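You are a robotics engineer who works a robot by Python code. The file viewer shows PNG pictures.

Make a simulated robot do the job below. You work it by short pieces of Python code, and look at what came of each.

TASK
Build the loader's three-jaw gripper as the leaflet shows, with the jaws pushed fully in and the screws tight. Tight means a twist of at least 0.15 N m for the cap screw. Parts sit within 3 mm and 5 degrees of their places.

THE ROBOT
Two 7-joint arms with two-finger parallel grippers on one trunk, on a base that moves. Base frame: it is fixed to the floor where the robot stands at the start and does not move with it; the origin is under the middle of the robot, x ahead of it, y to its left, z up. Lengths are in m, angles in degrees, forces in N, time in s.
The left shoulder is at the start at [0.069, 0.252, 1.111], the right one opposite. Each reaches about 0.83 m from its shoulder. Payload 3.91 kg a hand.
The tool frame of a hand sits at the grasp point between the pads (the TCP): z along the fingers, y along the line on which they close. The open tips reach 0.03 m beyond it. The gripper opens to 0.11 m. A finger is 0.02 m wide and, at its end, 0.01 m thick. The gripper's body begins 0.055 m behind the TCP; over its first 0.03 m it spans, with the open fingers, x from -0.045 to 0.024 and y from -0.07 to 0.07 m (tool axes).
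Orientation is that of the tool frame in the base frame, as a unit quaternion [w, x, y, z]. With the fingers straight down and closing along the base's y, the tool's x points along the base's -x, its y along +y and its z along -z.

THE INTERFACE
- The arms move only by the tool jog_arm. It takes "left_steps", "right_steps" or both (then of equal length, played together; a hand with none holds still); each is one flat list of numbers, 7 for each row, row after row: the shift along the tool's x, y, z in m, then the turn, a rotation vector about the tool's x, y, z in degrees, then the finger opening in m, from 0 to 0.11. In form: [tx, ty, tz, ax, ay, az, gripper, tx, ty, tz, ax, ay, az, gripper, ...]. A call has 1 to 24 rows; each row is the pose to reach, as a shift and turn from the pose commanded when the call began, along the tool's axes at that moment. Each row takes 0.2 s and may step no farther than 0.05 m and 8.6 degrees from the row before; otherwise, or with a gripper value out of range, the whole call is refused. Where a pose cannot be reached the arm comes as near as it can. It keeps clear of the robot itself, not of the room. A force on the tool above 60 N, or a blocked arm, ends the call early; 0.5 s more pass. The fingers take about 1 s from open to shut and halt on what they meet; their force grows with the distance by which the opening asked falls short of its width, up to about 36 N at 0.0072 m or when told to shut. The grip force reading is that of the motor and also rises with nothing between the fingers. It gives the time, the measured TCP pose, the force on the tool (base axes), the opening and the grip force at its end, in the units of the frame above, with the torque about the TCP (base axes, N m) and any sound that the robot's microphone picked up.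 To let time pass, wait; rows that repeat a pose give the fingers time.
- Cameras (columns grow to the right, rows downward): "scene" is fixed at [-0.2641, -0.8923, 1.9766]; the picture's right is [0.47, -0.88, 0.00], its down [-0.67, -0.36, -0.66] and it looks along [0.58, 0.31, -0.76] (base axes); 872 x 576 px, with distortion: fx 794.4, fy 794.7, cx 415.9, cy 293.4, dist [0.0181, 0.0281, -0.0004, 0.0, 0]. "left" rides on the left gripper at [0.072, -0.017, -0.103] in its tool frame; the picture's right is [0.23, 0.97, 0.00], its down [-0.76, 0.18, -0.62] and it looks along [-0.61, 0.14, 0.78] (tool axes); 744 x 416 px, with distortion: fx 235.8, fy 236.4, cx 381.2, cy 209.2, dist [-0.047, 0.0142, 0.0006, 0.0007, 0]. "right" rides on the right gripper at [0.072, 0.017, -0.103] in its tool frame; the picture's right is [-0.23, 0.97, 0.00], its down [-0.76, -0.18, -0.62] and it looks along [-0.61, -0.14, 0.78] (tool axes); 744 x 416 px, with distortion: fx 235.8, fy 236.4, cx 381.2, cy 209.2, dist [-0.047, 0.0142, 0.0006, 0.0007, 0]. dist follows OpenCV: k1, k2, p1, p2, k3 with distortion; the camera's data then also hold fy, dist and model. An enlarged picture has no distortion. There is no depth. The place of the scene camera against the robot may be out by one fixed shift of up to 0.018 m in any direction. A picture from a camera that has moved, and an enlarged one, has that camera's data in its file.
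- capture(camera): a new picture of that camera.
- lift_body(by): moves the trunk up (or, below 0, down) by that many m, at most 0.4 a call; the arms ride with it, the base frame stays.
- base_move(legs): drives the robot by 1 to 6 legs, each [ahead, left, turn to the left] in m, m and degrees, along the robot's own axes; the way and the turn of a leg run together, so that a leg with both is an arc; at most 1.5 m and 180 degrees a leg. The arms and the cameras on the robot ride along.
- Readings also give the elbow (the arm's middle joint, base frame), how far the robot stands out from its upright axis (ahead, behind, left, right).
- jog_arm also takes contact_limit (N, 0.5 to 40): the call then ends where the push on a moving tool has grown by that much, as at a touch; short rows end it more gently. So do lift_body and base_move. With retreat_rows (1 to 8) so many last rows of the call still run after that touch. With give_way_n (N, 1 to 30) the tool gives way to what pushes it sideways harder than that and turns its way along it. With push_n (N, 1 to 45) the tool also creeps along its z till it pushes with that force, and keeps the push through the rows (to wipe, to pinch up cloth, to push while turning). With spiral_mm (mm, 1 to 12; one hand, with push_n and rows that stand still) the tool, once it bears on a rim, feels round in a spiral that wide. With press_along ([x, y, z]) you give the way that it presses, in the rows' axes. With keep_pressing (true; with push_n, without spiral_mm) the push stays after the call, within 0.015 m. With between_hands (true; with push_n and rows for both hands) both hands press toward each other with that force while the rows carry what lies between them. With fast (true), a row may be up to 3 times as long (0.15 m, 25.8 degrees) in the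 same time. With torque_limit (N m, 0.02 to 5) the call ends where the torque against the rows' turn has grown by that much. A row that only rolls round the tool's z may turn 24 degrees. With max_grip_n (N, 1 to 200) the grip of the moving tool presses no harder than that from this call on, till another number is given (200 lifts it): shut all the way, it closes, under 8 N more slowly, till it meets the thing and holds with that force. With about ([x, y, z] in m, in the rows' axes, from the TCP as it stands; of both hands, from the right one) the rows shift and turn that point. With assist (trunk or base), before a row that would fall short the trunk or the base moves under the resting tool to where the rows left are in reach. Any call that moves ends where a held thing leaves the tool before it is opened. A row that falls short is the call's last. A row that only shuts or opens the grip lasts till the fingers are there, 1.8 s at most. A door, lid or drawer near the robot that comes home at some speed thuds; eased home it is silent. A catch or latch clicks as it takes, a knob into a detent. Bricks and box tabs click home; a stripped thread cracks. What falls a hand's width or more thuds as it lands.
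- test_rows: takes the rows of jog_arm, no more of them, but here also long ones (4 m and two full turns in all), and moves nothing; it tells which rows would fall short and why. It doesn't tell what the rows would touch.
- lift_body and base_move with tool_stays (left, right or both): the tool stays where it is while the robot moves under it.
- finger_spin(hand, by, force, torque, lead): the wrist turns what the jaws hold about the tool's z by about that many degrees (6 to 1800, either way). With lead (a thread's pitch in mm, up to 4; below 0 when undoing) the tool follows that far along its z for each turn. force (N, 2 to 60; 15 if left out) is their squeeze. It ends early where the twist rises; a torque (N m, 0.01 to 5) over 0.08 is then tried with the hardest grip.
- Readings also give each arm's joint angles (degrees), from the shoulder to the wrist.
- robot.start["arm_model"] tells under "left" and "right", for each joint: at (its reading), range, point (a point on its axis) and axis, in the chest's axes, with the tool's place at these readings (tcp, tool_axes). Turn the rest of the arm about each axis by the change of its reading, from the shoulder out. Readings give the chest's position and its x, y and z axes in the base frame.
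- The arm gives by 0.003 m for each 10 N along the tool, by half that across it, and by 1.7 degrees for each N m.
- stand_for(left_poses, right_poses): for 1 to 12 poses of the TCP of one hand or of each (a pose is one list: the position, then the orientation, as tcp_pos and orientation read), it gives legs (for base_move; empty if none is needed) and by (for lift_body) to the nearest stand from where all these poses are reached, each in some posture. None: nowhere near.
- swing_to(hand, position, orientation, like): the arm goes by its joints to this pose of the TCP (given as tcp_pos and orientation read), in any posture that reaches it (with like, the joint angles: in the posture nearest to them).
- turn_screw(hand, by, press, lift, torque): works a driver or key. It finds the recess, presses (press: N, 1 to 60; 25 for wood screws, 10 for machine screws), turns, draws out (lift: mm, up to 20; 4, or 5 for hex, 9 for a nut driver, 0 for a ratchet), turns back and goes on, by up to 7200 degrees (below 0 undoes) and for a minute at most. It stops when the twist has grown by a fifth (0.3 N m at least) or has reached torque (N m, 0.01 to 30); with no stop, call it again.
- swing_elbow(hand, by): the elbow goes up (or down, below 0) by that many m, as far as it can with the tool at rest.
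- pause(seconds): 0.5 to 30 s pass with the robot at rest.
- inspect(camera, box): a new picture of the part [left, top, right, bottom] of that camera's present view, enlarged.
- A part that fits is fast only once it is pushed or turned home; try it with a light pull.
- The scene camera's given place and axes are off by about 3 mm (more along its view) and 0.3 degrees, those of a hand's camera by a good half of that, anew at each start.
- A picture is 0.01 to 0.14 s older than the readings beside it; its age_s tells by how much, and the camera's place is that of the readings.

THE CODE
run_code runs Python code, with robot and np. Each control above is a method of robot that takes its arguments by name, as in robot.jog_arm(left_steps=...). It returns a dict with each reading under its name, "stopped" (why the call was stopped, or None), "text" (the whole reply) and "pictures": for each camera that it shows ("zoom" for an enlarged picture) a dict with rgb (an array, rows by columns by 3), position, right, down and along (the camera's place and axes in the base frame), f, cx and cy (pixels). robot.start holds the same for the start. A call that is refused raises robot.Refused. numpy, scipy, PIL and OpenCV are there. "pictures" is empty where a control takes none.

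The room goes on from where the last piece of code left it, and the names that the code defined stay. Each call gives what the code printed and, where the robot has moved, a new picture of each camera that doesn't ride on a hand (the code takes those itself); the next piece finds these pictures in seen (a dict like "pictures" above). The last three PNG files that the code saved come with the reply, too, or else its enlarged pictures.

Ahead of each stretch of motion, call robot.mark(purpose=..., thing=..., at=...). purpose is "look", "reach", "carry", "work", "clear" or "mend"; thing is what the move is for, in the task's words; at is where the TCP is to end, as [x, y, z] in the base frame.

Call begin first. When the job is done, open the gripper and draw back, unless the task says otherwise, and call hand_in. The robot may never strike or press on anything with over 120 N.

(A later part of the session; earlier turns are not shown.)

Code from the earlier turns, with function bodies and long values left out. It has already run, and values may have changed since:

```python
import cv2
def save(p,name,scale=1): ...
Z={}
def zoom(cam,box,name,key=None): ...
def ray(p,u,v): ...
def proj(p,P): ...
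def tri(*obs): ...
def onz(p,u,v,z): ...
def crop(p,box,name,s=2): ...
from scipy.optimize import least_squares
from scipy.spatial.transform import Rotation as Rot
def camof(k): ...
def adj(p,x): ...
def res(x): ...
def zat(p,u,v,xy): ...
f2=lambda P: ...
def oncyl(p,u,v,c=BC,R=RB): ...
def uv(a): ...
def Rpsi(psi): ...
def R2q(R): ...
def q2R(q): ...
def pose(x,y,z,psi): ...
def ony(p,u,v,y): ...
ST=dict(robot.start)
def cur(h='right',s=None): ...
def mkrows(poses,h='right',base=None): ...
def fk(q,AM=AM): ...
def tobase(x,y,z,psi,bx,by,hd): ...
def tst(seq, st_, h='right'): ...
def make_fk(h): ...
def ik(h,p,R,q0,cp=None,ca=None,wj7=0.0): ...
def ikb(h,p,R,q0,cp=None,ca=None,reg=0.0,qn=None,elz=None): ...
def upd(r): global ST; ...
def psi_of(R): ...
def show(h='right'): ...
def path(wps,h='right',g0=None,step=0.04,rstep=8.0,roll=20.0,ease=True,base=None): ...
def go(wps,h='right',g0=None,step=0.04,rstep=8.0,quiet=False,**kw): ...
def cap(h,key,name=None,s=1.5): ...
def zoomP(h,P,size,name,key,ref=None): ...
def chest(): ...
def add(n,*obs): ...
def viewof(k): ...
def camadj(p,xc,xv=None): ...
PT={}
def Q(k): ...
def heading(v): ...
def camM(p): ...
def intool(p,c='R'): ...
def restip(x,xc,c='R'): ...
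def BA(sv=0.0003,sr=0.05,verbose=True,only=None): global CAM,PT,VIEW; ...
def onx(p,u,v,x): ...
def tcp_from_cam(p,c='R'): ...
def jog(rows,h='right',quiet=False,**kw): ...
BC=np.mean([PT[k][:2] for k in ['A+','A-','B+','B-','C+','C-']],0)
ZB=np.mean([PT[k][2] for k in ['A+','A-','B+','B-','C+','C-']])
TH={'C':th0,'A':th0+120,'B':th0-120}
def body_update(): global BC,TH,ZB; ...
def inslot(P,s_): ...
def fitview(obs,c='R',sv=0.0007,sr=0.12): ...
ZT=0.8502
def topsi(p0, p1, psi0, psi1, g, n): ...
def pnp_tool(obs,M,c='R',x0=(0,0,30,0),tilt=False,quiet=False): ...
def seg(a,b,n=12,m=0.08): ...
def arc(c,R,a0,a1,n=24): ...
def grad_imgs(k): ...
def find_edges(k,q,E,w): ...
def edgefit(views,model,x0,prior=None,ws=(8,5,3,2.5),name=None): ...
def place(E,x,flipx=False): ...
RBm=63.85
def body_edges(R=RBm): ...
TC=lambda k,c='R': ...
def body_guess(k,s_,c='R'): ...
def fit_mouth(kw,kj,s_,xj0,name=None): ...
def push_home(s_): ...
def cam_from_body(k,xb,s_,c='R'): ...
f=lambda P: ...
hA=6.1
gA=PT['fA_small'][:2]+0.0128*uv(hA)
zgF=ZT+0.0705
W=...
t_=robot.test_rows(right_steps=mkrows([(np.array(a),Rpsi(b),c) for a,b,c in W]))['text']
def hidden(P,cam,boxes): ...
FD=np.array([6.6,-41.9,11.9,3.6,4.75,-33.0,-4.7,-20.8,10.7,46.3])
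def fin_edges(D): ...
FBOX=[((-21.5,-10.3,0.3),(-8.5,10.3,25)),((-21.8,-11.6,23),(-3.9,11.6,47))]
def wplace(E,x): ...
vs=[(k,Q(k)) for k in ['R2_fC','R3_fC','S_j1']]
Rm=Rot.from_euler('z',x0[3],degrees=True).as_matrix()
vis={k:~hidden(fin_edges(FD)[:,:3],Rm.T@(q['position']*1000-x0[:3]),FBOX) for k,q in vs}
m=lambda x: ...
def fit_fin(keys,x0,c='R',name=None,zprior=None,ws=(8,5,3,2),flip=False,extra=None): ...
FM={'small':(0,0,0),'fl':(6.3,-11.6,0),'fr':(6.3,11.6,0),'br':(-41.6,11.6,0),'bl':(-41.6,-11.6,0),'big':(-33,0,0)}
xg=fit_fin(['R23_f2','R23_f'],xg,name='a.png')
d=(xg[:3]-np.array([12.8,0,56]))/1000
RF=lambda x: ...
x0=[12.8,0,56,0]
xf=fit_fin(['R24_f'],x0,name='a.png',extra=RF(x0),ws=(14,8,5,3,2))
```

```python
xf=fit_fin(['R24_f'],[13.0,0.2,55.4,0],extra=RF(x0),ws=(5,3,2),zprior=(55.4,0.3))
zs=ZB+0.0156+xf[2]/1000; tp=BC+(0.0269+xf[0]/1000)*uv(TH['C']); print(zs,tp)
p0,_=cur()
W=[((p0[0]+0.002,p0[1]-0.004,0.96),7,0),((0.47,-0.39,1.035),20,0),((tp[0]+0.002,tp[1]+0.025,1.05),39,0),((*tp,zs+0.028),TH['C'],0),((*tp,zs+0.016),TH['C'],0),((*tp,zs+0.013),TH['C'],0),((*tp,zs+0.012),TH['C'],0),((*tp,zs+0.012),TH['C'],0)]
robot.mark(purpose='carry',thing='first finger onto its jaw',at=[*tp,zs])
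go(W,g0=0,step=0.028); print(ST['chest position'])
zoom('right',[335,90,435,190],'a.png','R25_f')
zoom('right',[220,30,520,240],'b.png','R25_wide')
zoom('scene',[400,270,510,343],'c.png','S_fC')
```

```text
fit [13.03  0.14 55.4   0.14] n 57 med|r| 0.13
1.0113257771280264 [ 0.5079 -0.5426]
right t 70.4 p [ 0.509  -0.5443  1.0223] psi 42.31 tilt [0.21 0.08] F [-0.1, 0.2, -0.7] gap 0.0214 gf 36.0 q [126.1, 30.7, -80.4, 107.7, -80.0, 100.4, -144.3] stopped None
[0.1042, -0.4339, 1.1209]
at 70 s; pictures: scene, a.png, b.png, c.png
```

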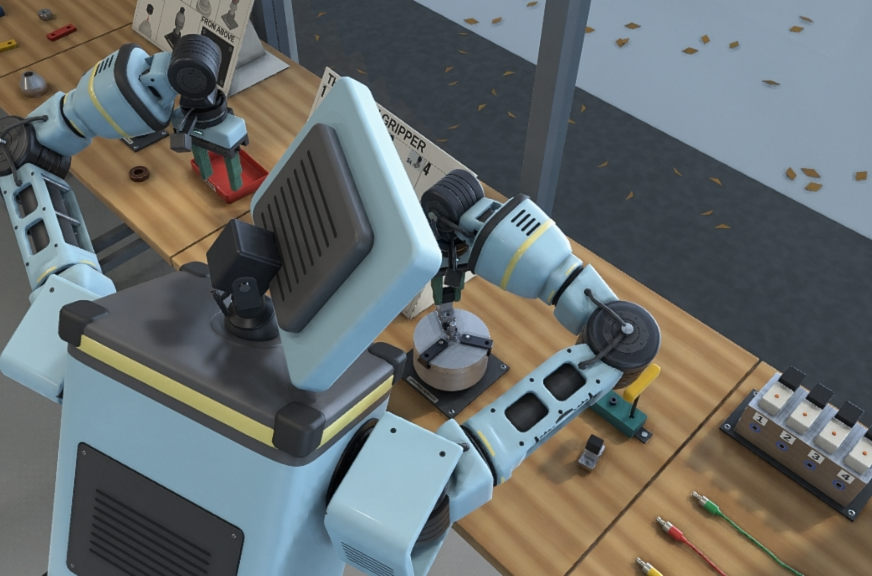

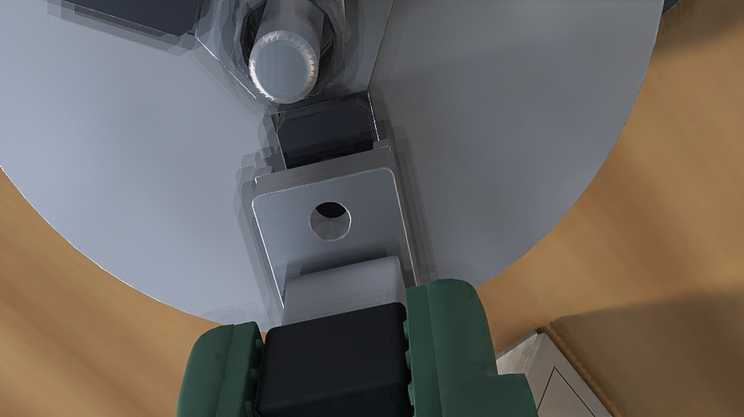

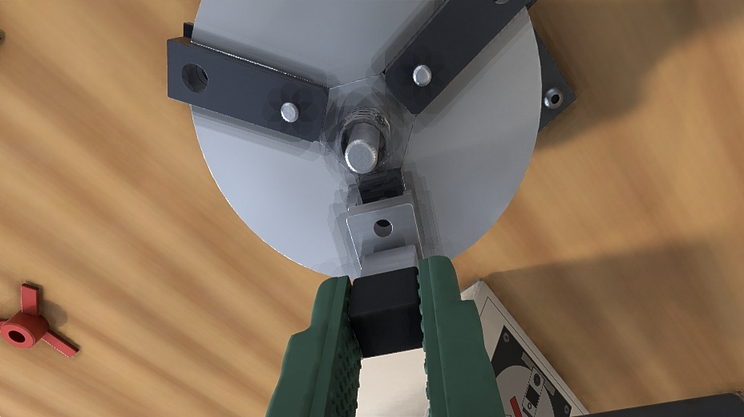

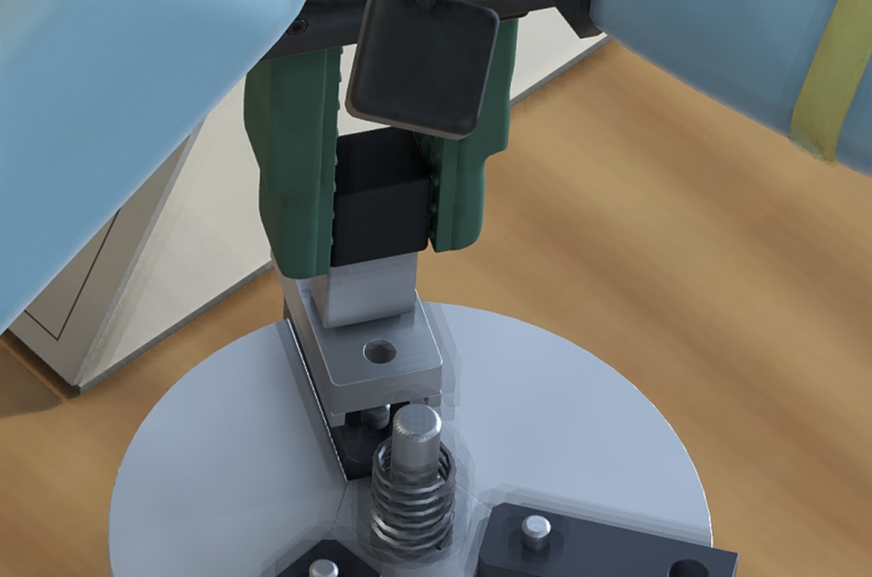

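```python
RIM=np.vstack([arc((0,0,0),RBm,a+15,a+105,60) for a in (180,300,60)])
def Rof(x): return Rot.from_rotvec(np.radians([x[4],x[5],x[3]])).as_matrix()
def bpt(s_own,s_,r,lat,z):
    """point of slot s_ in the model frame whose -x is slot s_own (model y = tool y, z up)"""
    w=r*uv(TH[s_])+lat*uv(TH[s_]+90); return np.array([-w@uv(TH[s_own]),w@uv(TH[s_own]+90),z])
def fit_body(keys,s_,pts=(),c='R',boxes=(),name=None,x0=None,flip=False,ws=(10,6,3,2)):
    x0=np.r_[body_guess(keys[0],s_,c),0,0] if x0 is None else x0
    q=TC(keys[0],c)[1]; E=RIM[~hidden(place(RIM,x0)[:,:3]*1000,q['position']*1000,list(boxes))]
    def pr(x):
        o=[x[4:6]/0.3*1.5]
        for k,u,v,P in pts: o.append((proj(TC(k,c)[1],place(np.array([[*P,1,0,0]]),x)[0,:3])[0]-[u,v])*1.0)
        if not pts: o.append([(x[3]-x0[3])*10])
        return np.concatenate(o)
    x=edgefit([TC(k,c) for k in keys],lambda x:place(E,x),x0,pr,ws=ws,name=name); print('  pts res',np.round(pr(x)[2:],1)); return x
def on_body(k,u,v,xb,z,c='R'):
    o,d=ray(TC(k,c)[1],u,v); R=Rof(xb); S=np.array([1,1,-1.]); o=S*(R.T@(o*1000-xb[:3])); d=S*(R.T@d); return o+d*(z-o[2])/d[2]
HAND=lambda g:[((-11,-g/2-17,-60),(11,g/2+17,31))]
ZP=10.67
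xb22=fit_body(['R22_wide','R22_mouth'],'C',[('R22_wide',246,16,bpt('C','B',26.7,0.4,ZP))],boxes=HAND(4))
pC=on_body('R22_mouth',297,140.5,xb22,ZP); hC=on_body('R22_mouth',352,302,xb22,5.5); print('pinC',pC,'holeC',hC,'pinB',on_body('R22_wide',246,16,xb22,ZP))
xb=fit_body(['R25_wide','R25_f'],'C',[('R25_wide',289.5,112,bpt('C','B',26.7,0.4,ZP)),('R25_wide',195,77,bpt('C','B',59.7,0.3,5.5)),('R25_wide',422,75,bpt('C','A',26.7,-0.3,ZP))],boxes=HAND(22)+[((-30,-13,55),(20,13,70))],name='b.png')
print('pinB',on_body('R25_wide',289.5,112,xb,ZP))
xf=fit_fin(['R25_f'],xf,extra=RF(x0),ws=(5,3,2),zprior=(55.4,0.3),name='a.png')
def rel_fin(xb,xf,pin,hole):
    Pp=place(np.array([[*pin,1,0,0]]),xb)[0,:3]*1000; Ph=place(np.array([[*hole,1,0,0]]),xb)[0,:3]*1000
    Rb=Rof(xb); d=Rb.T@(Pp-np.array(xf[:3])); yawj=np.degrees(np.arctan2((Pp-Ph)[1],(Pp-Ph)[0]))
    print('pin minus hole: dx %.2f dy %.2f, drop to seat %.2f, turn by %.2f'%(d[0],d[1],d[2]+5.17-10.1,yawj-xf[3])); return d[0],d[1],d[2]+5.17-10.1,yawj-xf[3]
dd=rel_fin(xb,xf,pC,hC)
q,t,Rw=cam_from_body('R25_f',xb,'C'); X,e_=tri((q,330.5,221),(Q('S_fC'),379.5,351)); print('stereo hole',inslot(X,'C'),e_)
```

```text
fit [80.15 -2.22 23.77 -0.85  0.04  0.03] n 180 med|r| 0.10
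  pts res [-0.4  0. ]
pinC [-27.1484  -0.0368  10.67  ] holeC [-60.0244  -0.1405   5.5   ] pinB [ 12.9886 -23.2546  10.67  ]
fit [40.93  0.17 82.5   0.04  0.03 -0.02] n 167 med|r| 0.13
  pts res [-0.5  0.2 -0.5  0.   0.4  1.2]
pinB [ 13.0278 -23.1274  10.67  ]
fit [13.06  0.1  55.41  0.49] n 62 med|r| 0.18
pin minus hole: dx 0.74 dy 0.02, drop to seat 11.48, turn by -0.27
stereo hole [27.67 -0.01 27.79] [np.float64(0.2), np.float64(0.2)]
at 70 s; pictures: b.png, a.png
```

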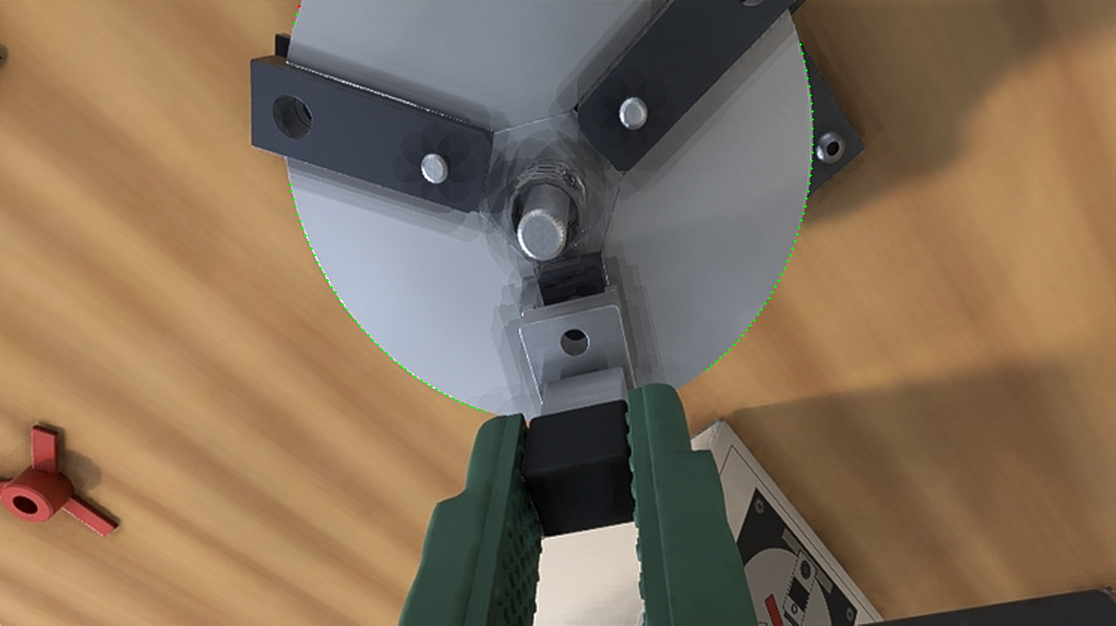

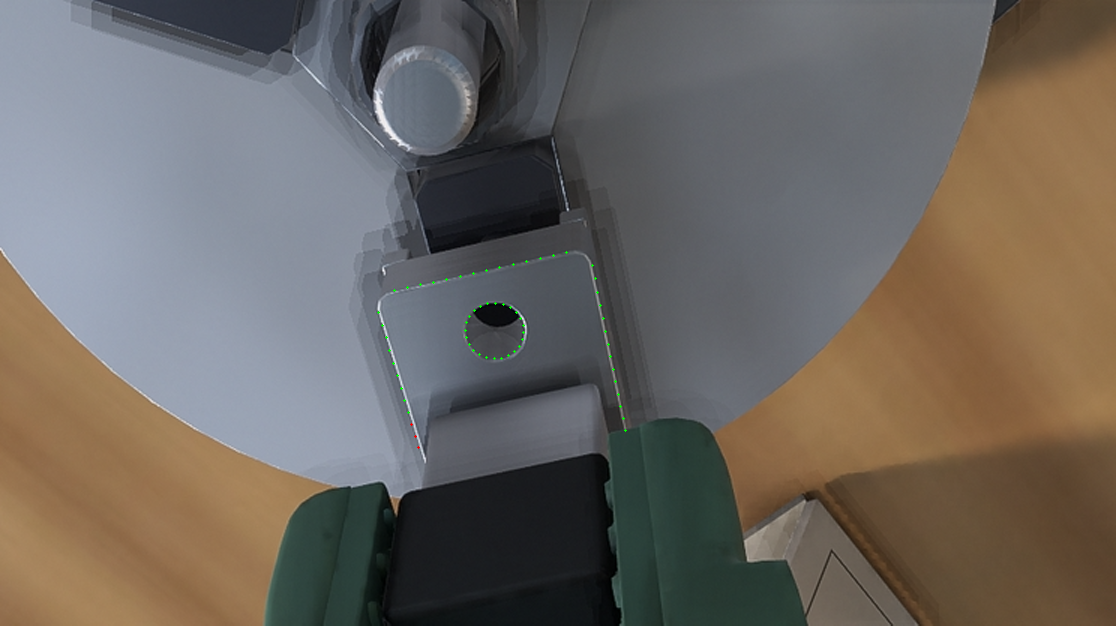

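```python
z0=cur()[0][2]
r=jog([[0.00065,0,z,0,0,-0.1,0] for z in (0.002,0.004,0.006,0.008,0.010,0.012,0.0135,0.015)],contact_limit=7); print('sank',z0-cur()[0][2],ST['chest position'])
zoom('right',[335,90,435,190],'a.png','R26_f')
zoom('right',[220,30,520,240],'b.png','R26_wide')
zoom('scene',[400,270,510,343],'c.png','S_fC2')
```

```text
right t 72.9 p [ 0.5092 -0.5449  1.0115] psi 42.82 tilt [0. 0.] F [0.2, -0.6, 1.0] gap 0.0214 gf 35.6 q [124.6, 30.9, -81.7, 108.3, -81.5, 99.0, -144.8] stopped stopped in row 8 (right hand): the force on the tool changed by as much as was asked; the commanded pose now lies on the row's line, as far along as the tool got
sank 0.01079999999999992 [0.1048, -0.4343, 1.1223]
at 73 s; pictures: scene, a.png, b.png, c.png
```

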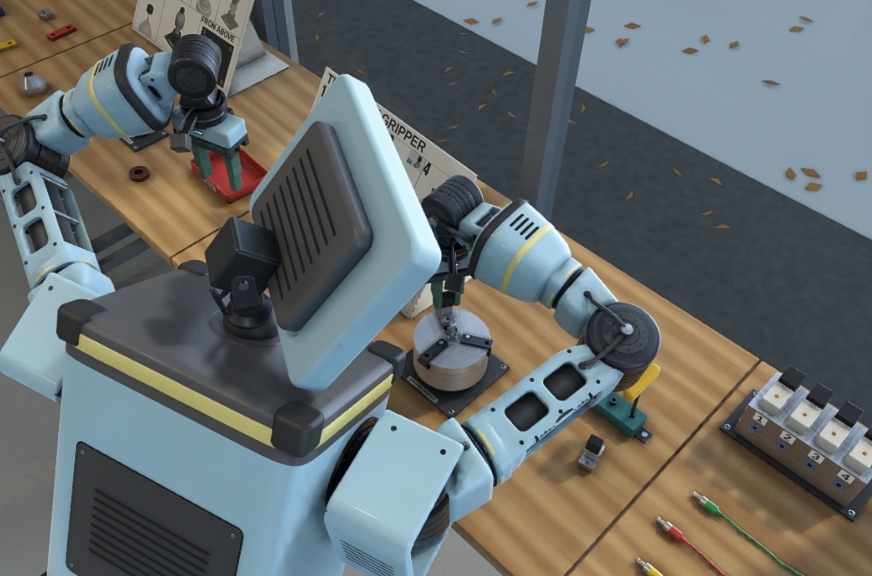

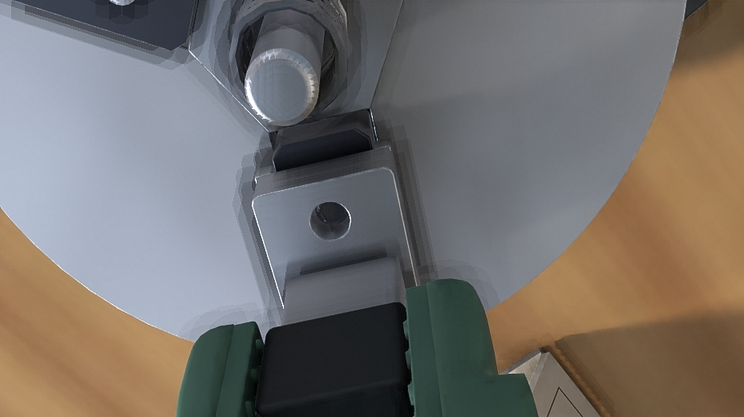

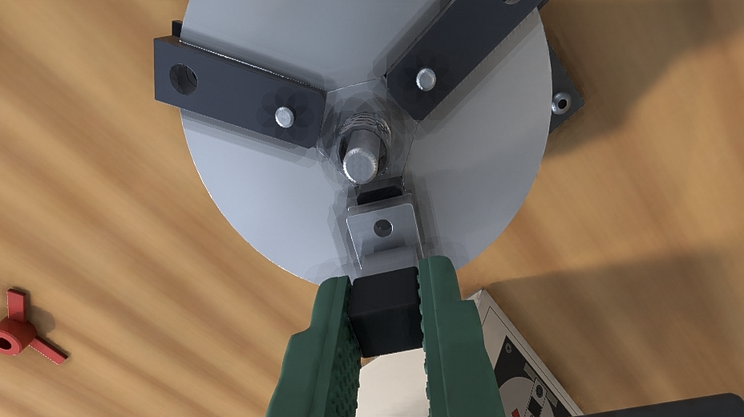

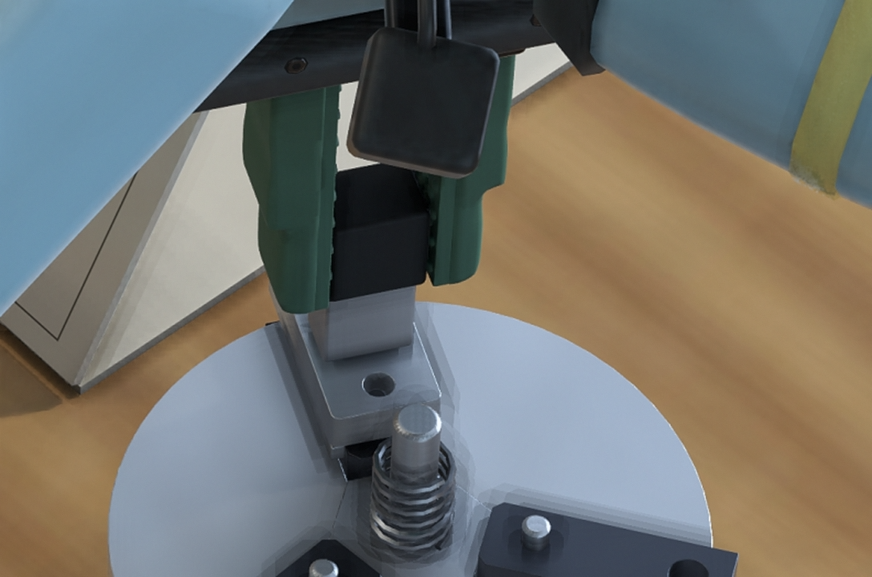

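```python
xb=fit_body(['R26_wide','R26_f'],'C',[('R26_wide',284.5,116.5,bpt('C','B',26.7,0.4,ZP)),('R26_wide',183,78,bpt('C','B',59.7,0.3,5.5))],boxes=HAND(22)+[((-30,-13,55),(20,13,70))])
q,t,Rw=cam_from_body('R26_f',xb,'C'); X,e_=tri((q,330.5,221),(Q('S_fC2'),378.5,384)); hz=inslot(X,'C'); print('stereo hole',hz,e_)
if hz[2]<17:
    hC_=174.43-180; gC=np.array([0.41005,-0.84571])+0.0128*uv(hC_)
    robot.mark(purpose='clear',thing='first finger',at=[*tp,1.05])
    p0,_=cur()
    jog([[0,0,0,0,0,0,0.032],[0,0,-0.002,0,0,0,0.034]],quiet=True)
    W=[((p0[0],p0[1],1.048),42,0.036),((0.49,-0.60,1.062),32,0.04),((0.44,-0.73,1.04),8,0.04),((gC[0],gC[1]+0.01,0.99),-4,0.04),((*gC,0.962),hC_,0.04),((*gC,0.956),hC_,0.04),((*gC,0.955),hC_,0.04)]
    print(robot.test_rows(right_steps=mkrows([(np.array(a),Rpsi(b),c) for a,b,c in W]))['text'])
```

```text
fit [41.19  0.75 71.02  0.78  0.04 -0.  ] n 154 med|r| 0.12
  pts res [-0.5  0.3  0.2 -0.1]
stereo hole [27.83 -0.24 16.53] [np.float64(0.2), np.float64(0.2)]
every row is in reach
at 74 s; pictures: scene
```

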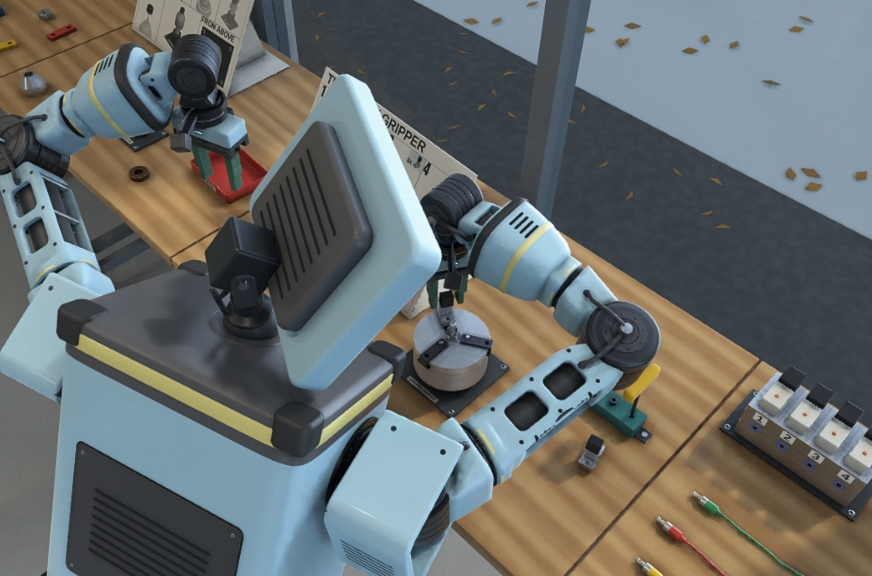

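```python
zoom('scene',[400,270,510,343],'c.png','S_fC3')
KH=tri((Q('S_rack'),521,400),(Q('R_rack'),233,275),(Q('R1_rack'),226,186))[0]; print(KH)
# silhouette fit of a rounded box: width, length, top, thickness, heading
def rbox(x,n=400):
    L,W,H,zt,hd,cx,cy,rr=x; rng=np.random.default_rng(0); d=rng.normal(size=(n,3)); d/=np.linalg.norm(d,axis=1)[:,None]
    P=np.vstack([np.array([sx*(L/2-rr),sy*(W/2-rr),sz*(H/2-rr)])+rr*d for sx in(-1,1) for sy in(-1,1) for sz in(-1,1)])
    return (P@Rot.from_euler('z',hd,degrees=True).as_matrix().T+[cx,cy,zt-H/2])/1000
def yellow(k):
    im=np.asarray(Z[k]['rgb']).astype(np.uint8); hsv=cv2.cvtColor(im,cv2.COLOR_RGB2HSV)
    m=((hsv[...,0]>=19)&(hsv[...,0]<=32)&(hsv[...,1]>150)).astype(np.uint8); m=cv2.morphologyEx(m,cv2.MORPH_OPEN,np.ones((3,3)))
    n,lab,st,_=cv2.connectedComponentsWithStats(m); i=1+st[1:,4].argmax(); return np.argwhere(lab==i)[:,::-1].astype(float)
dirs=np.array([uv(a) for a in range(0,360,15)])
obs={k:yellow(k) for k in ['S_rack','R_right','R1']}
Z['R1']['dist']=Z['R1']['dist']
def rk(x):
    P=rbox(x); return np.concatenate([((proj(Q(k),P)@dirs.T).max(0)-(o@dirs.T).max(0)-0.5) for k,o in obs.items()])
s=least_squares(rk,[80,20,18,985,-18,KH[0]*1000,KH[1]*1000,5],loss='soft_l1'); KEY=s.x; print(np.round(s.x,1),np.round(np.abs(s.fun).mean(),2))
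```

```text
[ 0.5163 -0.8822  0.8764]
[  79.3   18.2   21.7  980.2  -17.4  516.6 -877.5    6.5] 0.66
at 74 s; pictures: c.png
```

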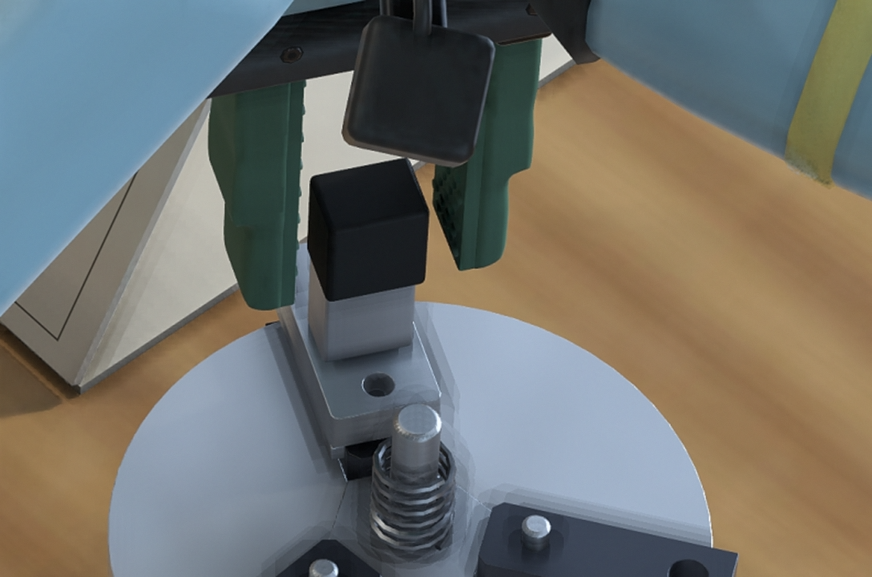

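```python
robot.mark(purpose='reach',thing='second finger',at=[*gC,zgF+0.003])
go(W,g0=0.034,step=0.03); print(ST['right_elbow'],ST['chest position'])
zoom('right',[300,60,470,220],'b.png','R27_f'); zoom('right',[340,105,430,190],'a.png','R27_f2')
def fin_guess(k,small,hd,c='R'):
    t,R=tcp_from_cam(Z[k],c); return np.r_[R.T@(np.array(small)-t)*1000,-((hd-psi_of(R)+180)%360-180)]
g_=fin_guess('R27_f',[0.41005,-0.84571,0.8646],hC_); print(g_)
xg=fit_fin(['R27_f2','R27_f'],g_,name='a.png',zprior=(g_[2],0.7),ws=(16,10,5,3,2))
```

```text
right t 77.8 p [ 0.4215 -0.8473  0.9533] psi -5.50 tilt [ 0.23 -0.01] F [0.3, 0.3, -0.8] gap 0.0406 gf 0.0 q [120.4, 86.9, -86.1, 126.1, -86.4, 94.3, -135.6] stopped None
[0.1682, -1.015, 1.1187] [0.1047, -0.4343, 1.1228]
[12.2388 -1.3281 89.5496  0.1462]
fit [12.25 -1.12 89.55  4.54] n 124 med|r| 0.47
at 78 s; pictures: scene, b.png, a.png
```

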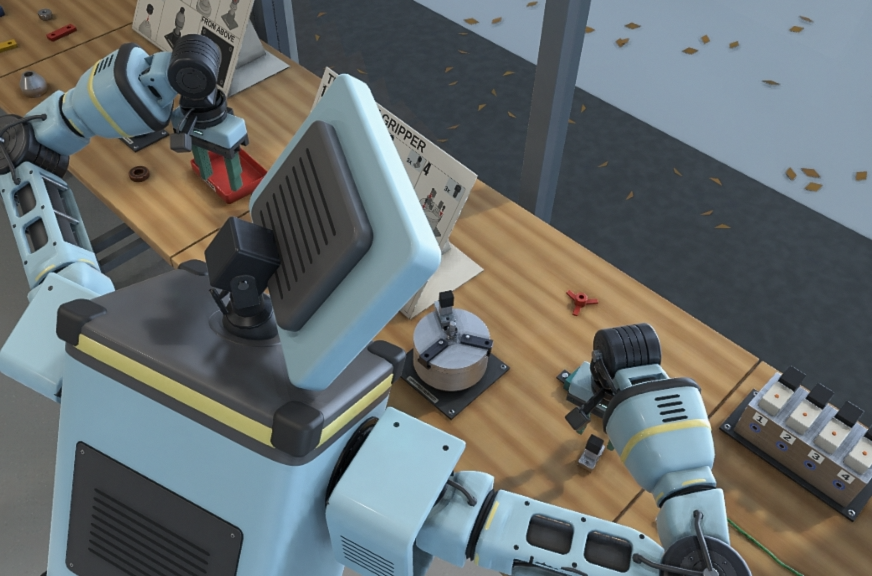

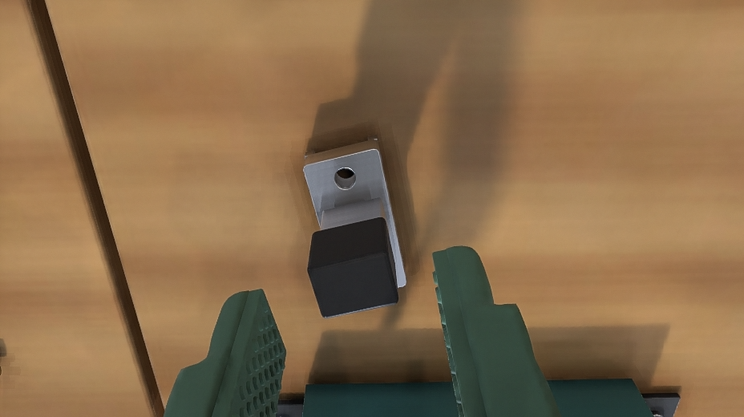

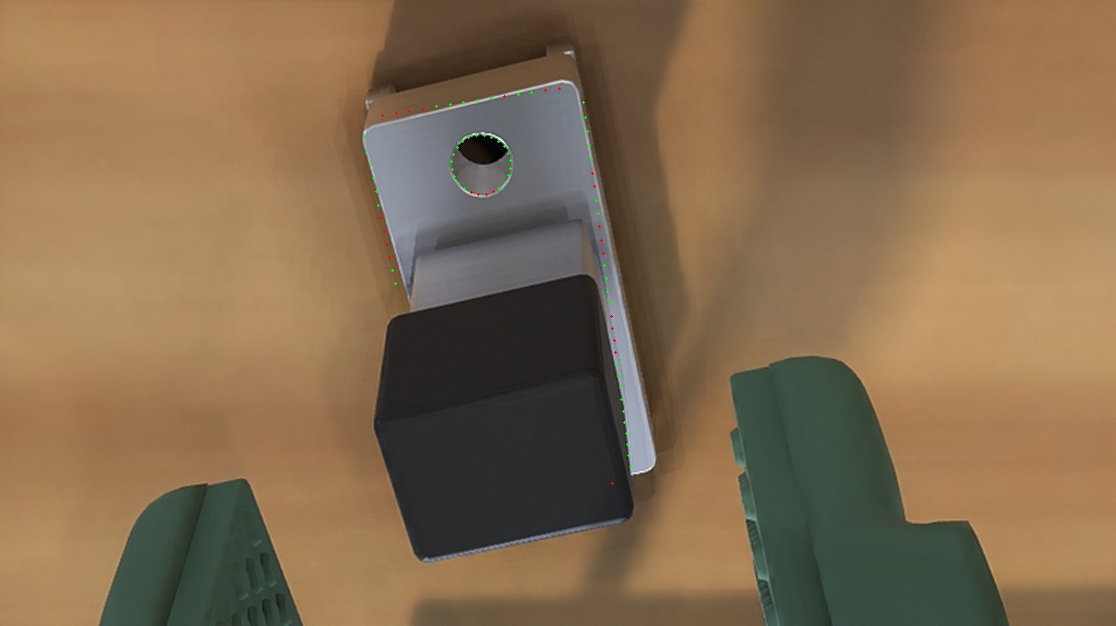

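```python
xg=fit_fin(['R27_f2','R27_f'],g_,name='b.png',ws=(4,3,2))
d=(xg[:3]-np.array([12.8,0,58]))/1000; print(d)
r=jog([[d[0],d[1],d[2]*0.4,0,0,0,0.038],[d[0],d[1],d[2]*0.8,0,0,0,0.036],[d[0],d[1],d[2],0,0,0,0.033],[d[0],d[1],d[2],0,0,0,0.030],[d[0],d[1],d[2],0,0,0,0.0]])
zoom('right',[335,90,435,190],'a.png','R28_f'); zh=(cur()[0][2]+tcp_from_cam(Z['R28_f'])[0][2])/2*1000-864.6; print(zh)
x0=[12.8,0,58,0]; xf=fit_fin(['R28_f'],x0,name='a.png',extra=RF(x0),ws=(6,4,3,2),zprior=(58,0.5))
```

```text
fit [12.71 -0.87 88.06 -0.04] n 160 med|r| 0.23
[-0.0001 -0.0009  0.0301]
right t 79.5 p [ 0.4222 -0.8483  0.9236] psi -5.62 tilt [ 0.23 -0.01] F [-0.2, 0.5, 0.0] gap 0.0214 gf 35.9 q [116.7, 87.2, -88.0, 126.2, -89.8, 89.8, -135.8] stopped None
58.85871412744257
fit [13.47  0.16 58.03 -0.26] n 63 med|r| 0.28
at 80 s; pictures: scene, b.png, a.png
```

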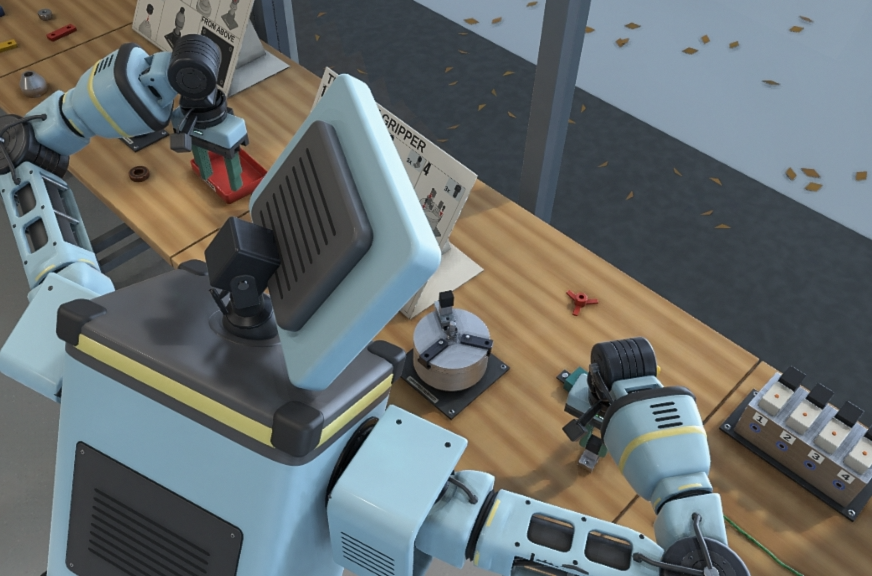

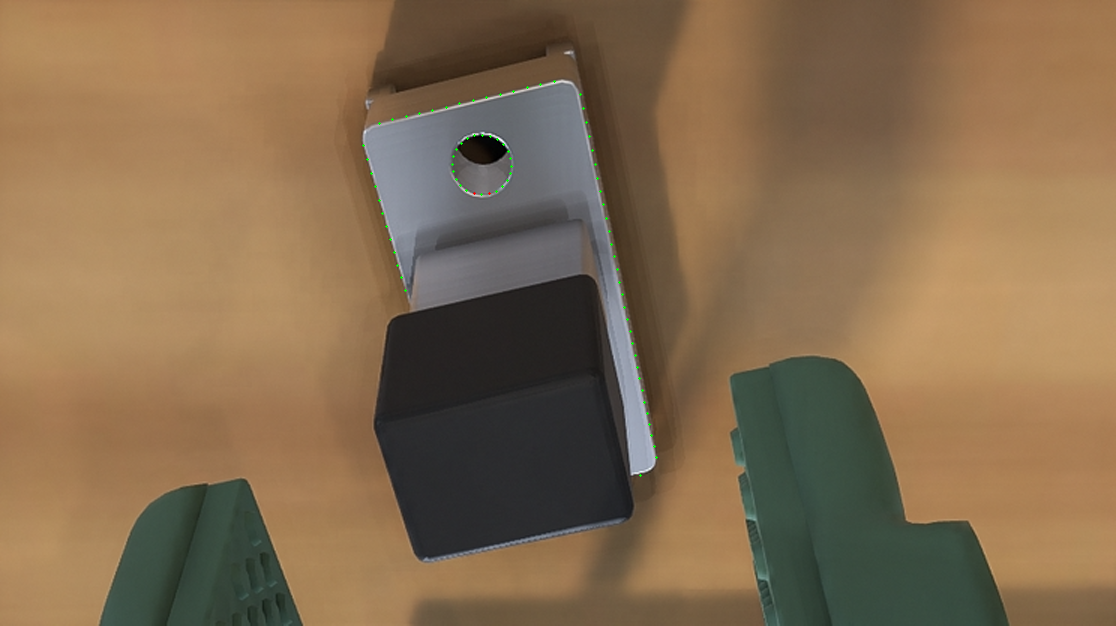

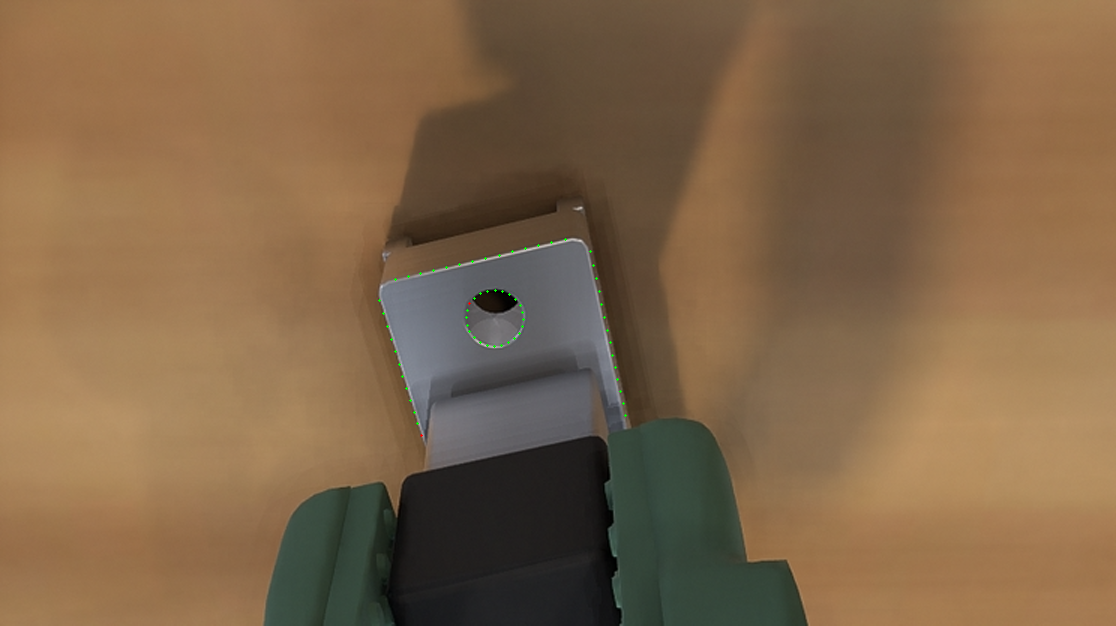

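```python
zs=ZB+0.0158+xf[2]/1000; tp=BC+(0.0266+xf[0]/1000)*uv(TH['B'])+0.0004*uv(TH['B']+90); print(zs,tp)
p0,_=cur()
W=[((p0[0]-0.002,p0[1]+0.006,0.96),-7,0),((0.44,-0.76,1.025),-32,0),((tp[0]-0.003,tp[1]-0.028,1.052),-70,0),((*tp,zs+0.028),TH['B'],0),((*tp,zs+0.016),TH['B'],0),((*tp,zs+0.013),TH['B'],0),((*tp,zs+0.012),TH['B'],0),((*tp,zs+0.012),TH['B'],0)]
print(robot.test_rows(right_steps=mkrows([(np.array(a),Rpsi(b),c) for a,b,c in W]))['text'])
robot.mark(purpose='carry',thing='second finger onto its jaw',at=[*tp,zs])
go(W,g0=0,step=0.028); print(ST['chest position'])
zoom('right',[335,90,435,190],'a.png','R29_f')
zoom('right',[220,30,520,240],'b.png','R29_wide')
zoom('scene',[420,285,530,358],'c.png','S_fB2')
```

```text
1.0141559250244399 [ 0.4876 -0.6086]
every row is in reach
right t 83.0 p [ 0.4878 -0.6092  1.0271] psi -77.91 tilt [0.16 0.02] F [0.4, -0.1, -2.7] gap 0.0214 gf 35.8 q [131.9, 43.1, -86.9, 116.1, -75.9, 96.3, -28.6] stopped None
[0.105, -0.4343, 1.1221]
at 83 s; pictures: scene, a.png, b.png, c.png
```

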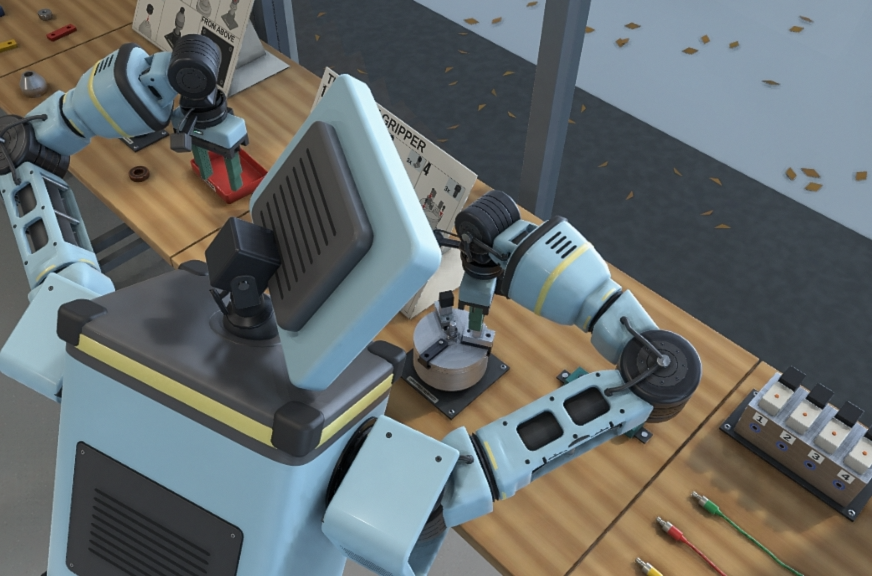

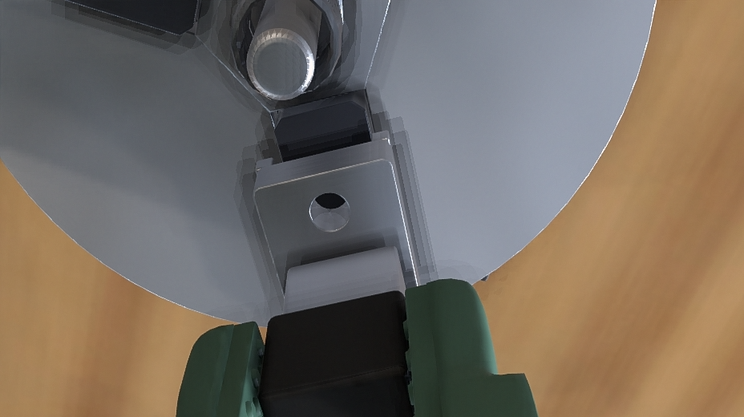

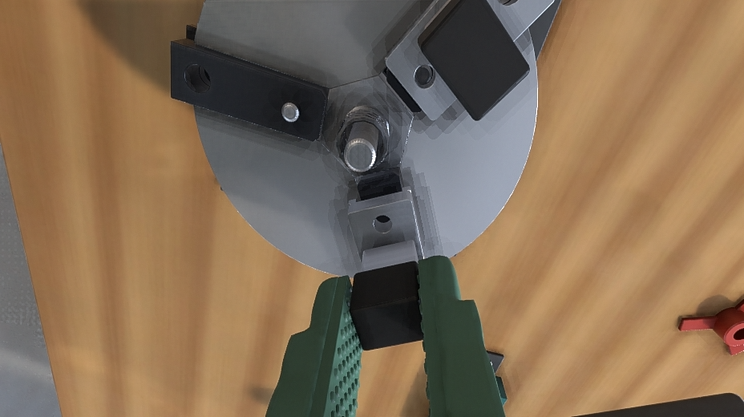

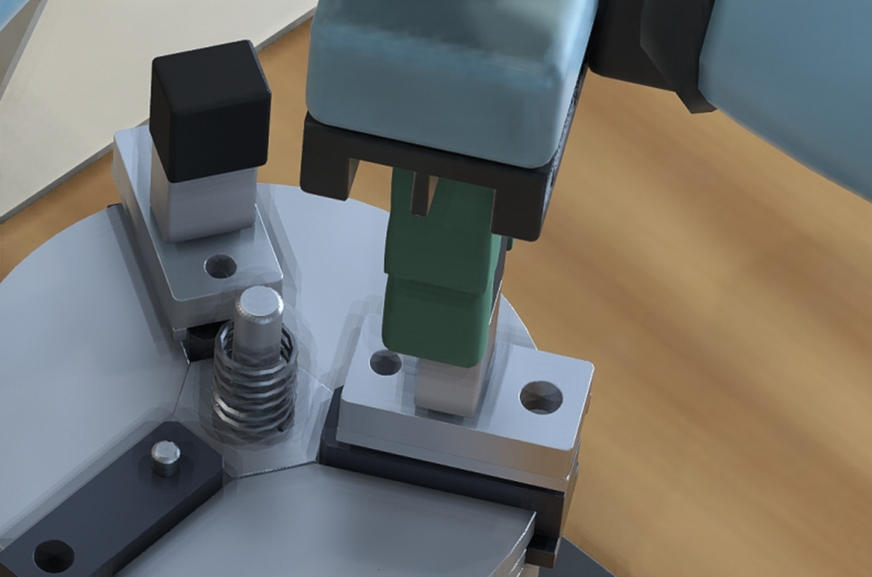

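```python
def toslot(s_own,P,s_):
    w=-P[0]*uv(TH[s_own])+P[1]*uv(TH[s_own]+90); return np.array([w@uv(TH[s_]),w@uv(TH[s_]+90),P[2]])
xb25=np.array([40.93,0.17,82.5,0.04,0.03,-0.02])
JS={'B':(toslot('C',on_body('R25_wide',289.5,112,xb25,ZP),'B'),toslot('C',on_body('R25_wide',195,77,xb25,5.5),'B')),'A':(toslot('C',on_body('R25_wide',422,75,xb25,ZP),'A'),np.array([59.5,-0.3,5.5]))}
print(JS)
xb=fit_body(['R29_wide','R29_f'],'B',[('R29_wide',290,112,bpt('B','A',*JS['A'][0])),('R29_wide',198,78.5,bpt('B','A',*JS['A'][1]))],boxes=HAND(22)+[((-30,-13,55),(20,13,70))],name='b.png')
xf=fit_fin(['R29_f'],xf,extra=RF(x0),ws=(4,3,2),zprior=(58.2,0.3),name='a.png')
dd=rel_fin(xb,xf,bpt('B','B',*JS['B'][0]),bpt('B','B',*JS['B'][1]))
q,t,Rw=cam_from_body('R29_f',xb,'B'); X,e_=tri((q,329.5,212.5),(Q('S_fB2'),386,362)); print('stereo hole',inslot(X,'B'),e_, 'big',inslot(onz(Q('S_fB2'),541.5,397,X[2]),'B'),'small',inslot(onz(Q('S_fB2'),386,362,X[2]),'B'))
```

```text
{'B': (array([26.545 ,  0.2819, 10.67  ]), array([59.5316,  0.2414,  5.5   ])), 'A': (array([26.8077,  0.0523, 10.67  ]), array([59.5, -0.3,  5.5]))}
fit [40.22 -0.27 85.89 -0.5   0.01 -0.02] n 167 med|r| 0.09
  pts res [ 0.1  0.4  0.4 -0.1]
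fit [12.17 -0.31 61.41 -1.28] n 53 med|r| 0.35
pin minus hole: dx 1.51 dy 0.57, drop to seat 8.87, turn by 0.85
stereo hole [27.32  0.11 26.91] [np.float64(0.1), np.float64(0.1)] big [60.43 -0.15 26.91] small [27.41  0.18 26.91]
at 83 s; pictures: b.png, a.png
```

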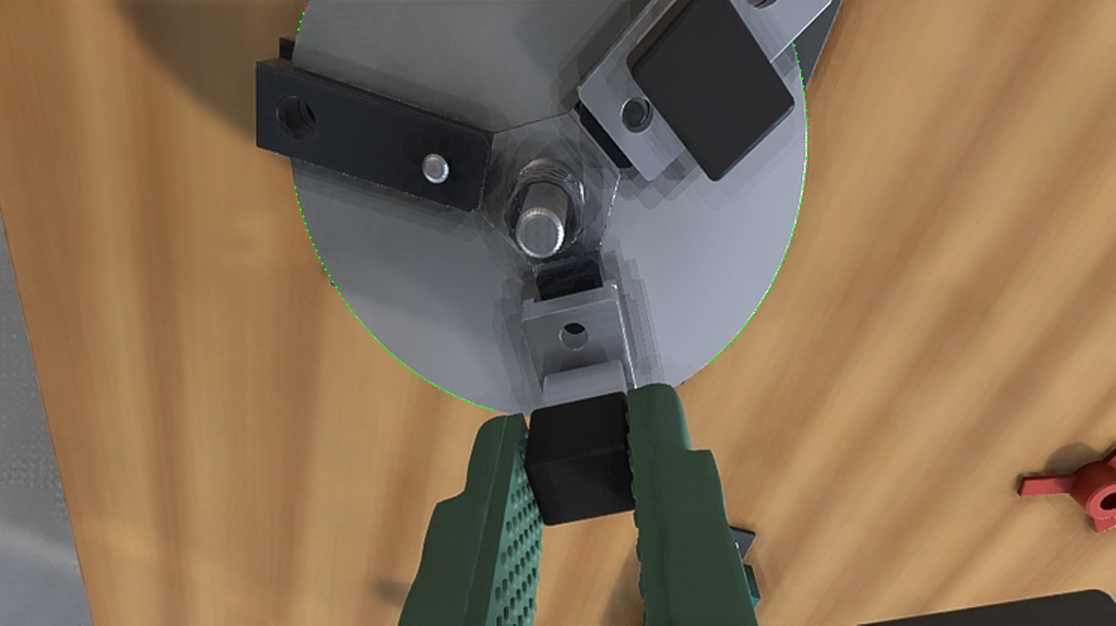

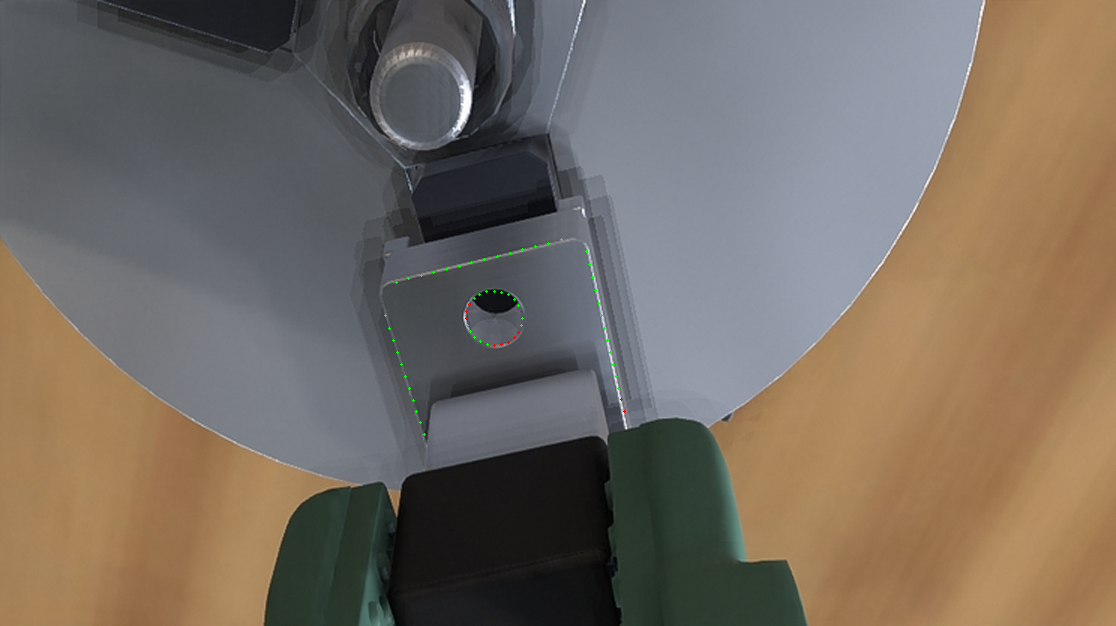

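```python
z0=cur()[0][2]
r=jog([[0.0006,0.0002,z,0,0,-0.45,0] for z in (0.002,0.004,0.006,0.008,0.010,0.012,0.0135,0.015)],contact_limit=7); print('sank',z0-cur()[0][2],ST['chest position'])
zoom('right',[335,90,435,190],'a.png','R30_f')
zoom('right',[220,30,520,240],'b.png','R30_wide')
zoom('scene',[420,285,530,358],'c.png','S_fB3')
```

```text
right t 85.2 p [ 0.4871 -0.6087  1.0154] psi -77.25 tilt [-0.07 -0.09] F [0.5, -0.6, 0.6] gap 0.0214 gf 36.0 q [130.8, 43.0, -87.4, 116.7, -77.5, 95.7, -28.7] stopped stopped in row 8 (right hand): the force on the tool changed by as much as was asked; the commanded pose now lies on the row's line, as far along as the tool got
sank 0.011699999999999822 [0.1049, -0.4343, 1.1221]
at 85 s; pictures: scene, a.png, b.png, c.png
```

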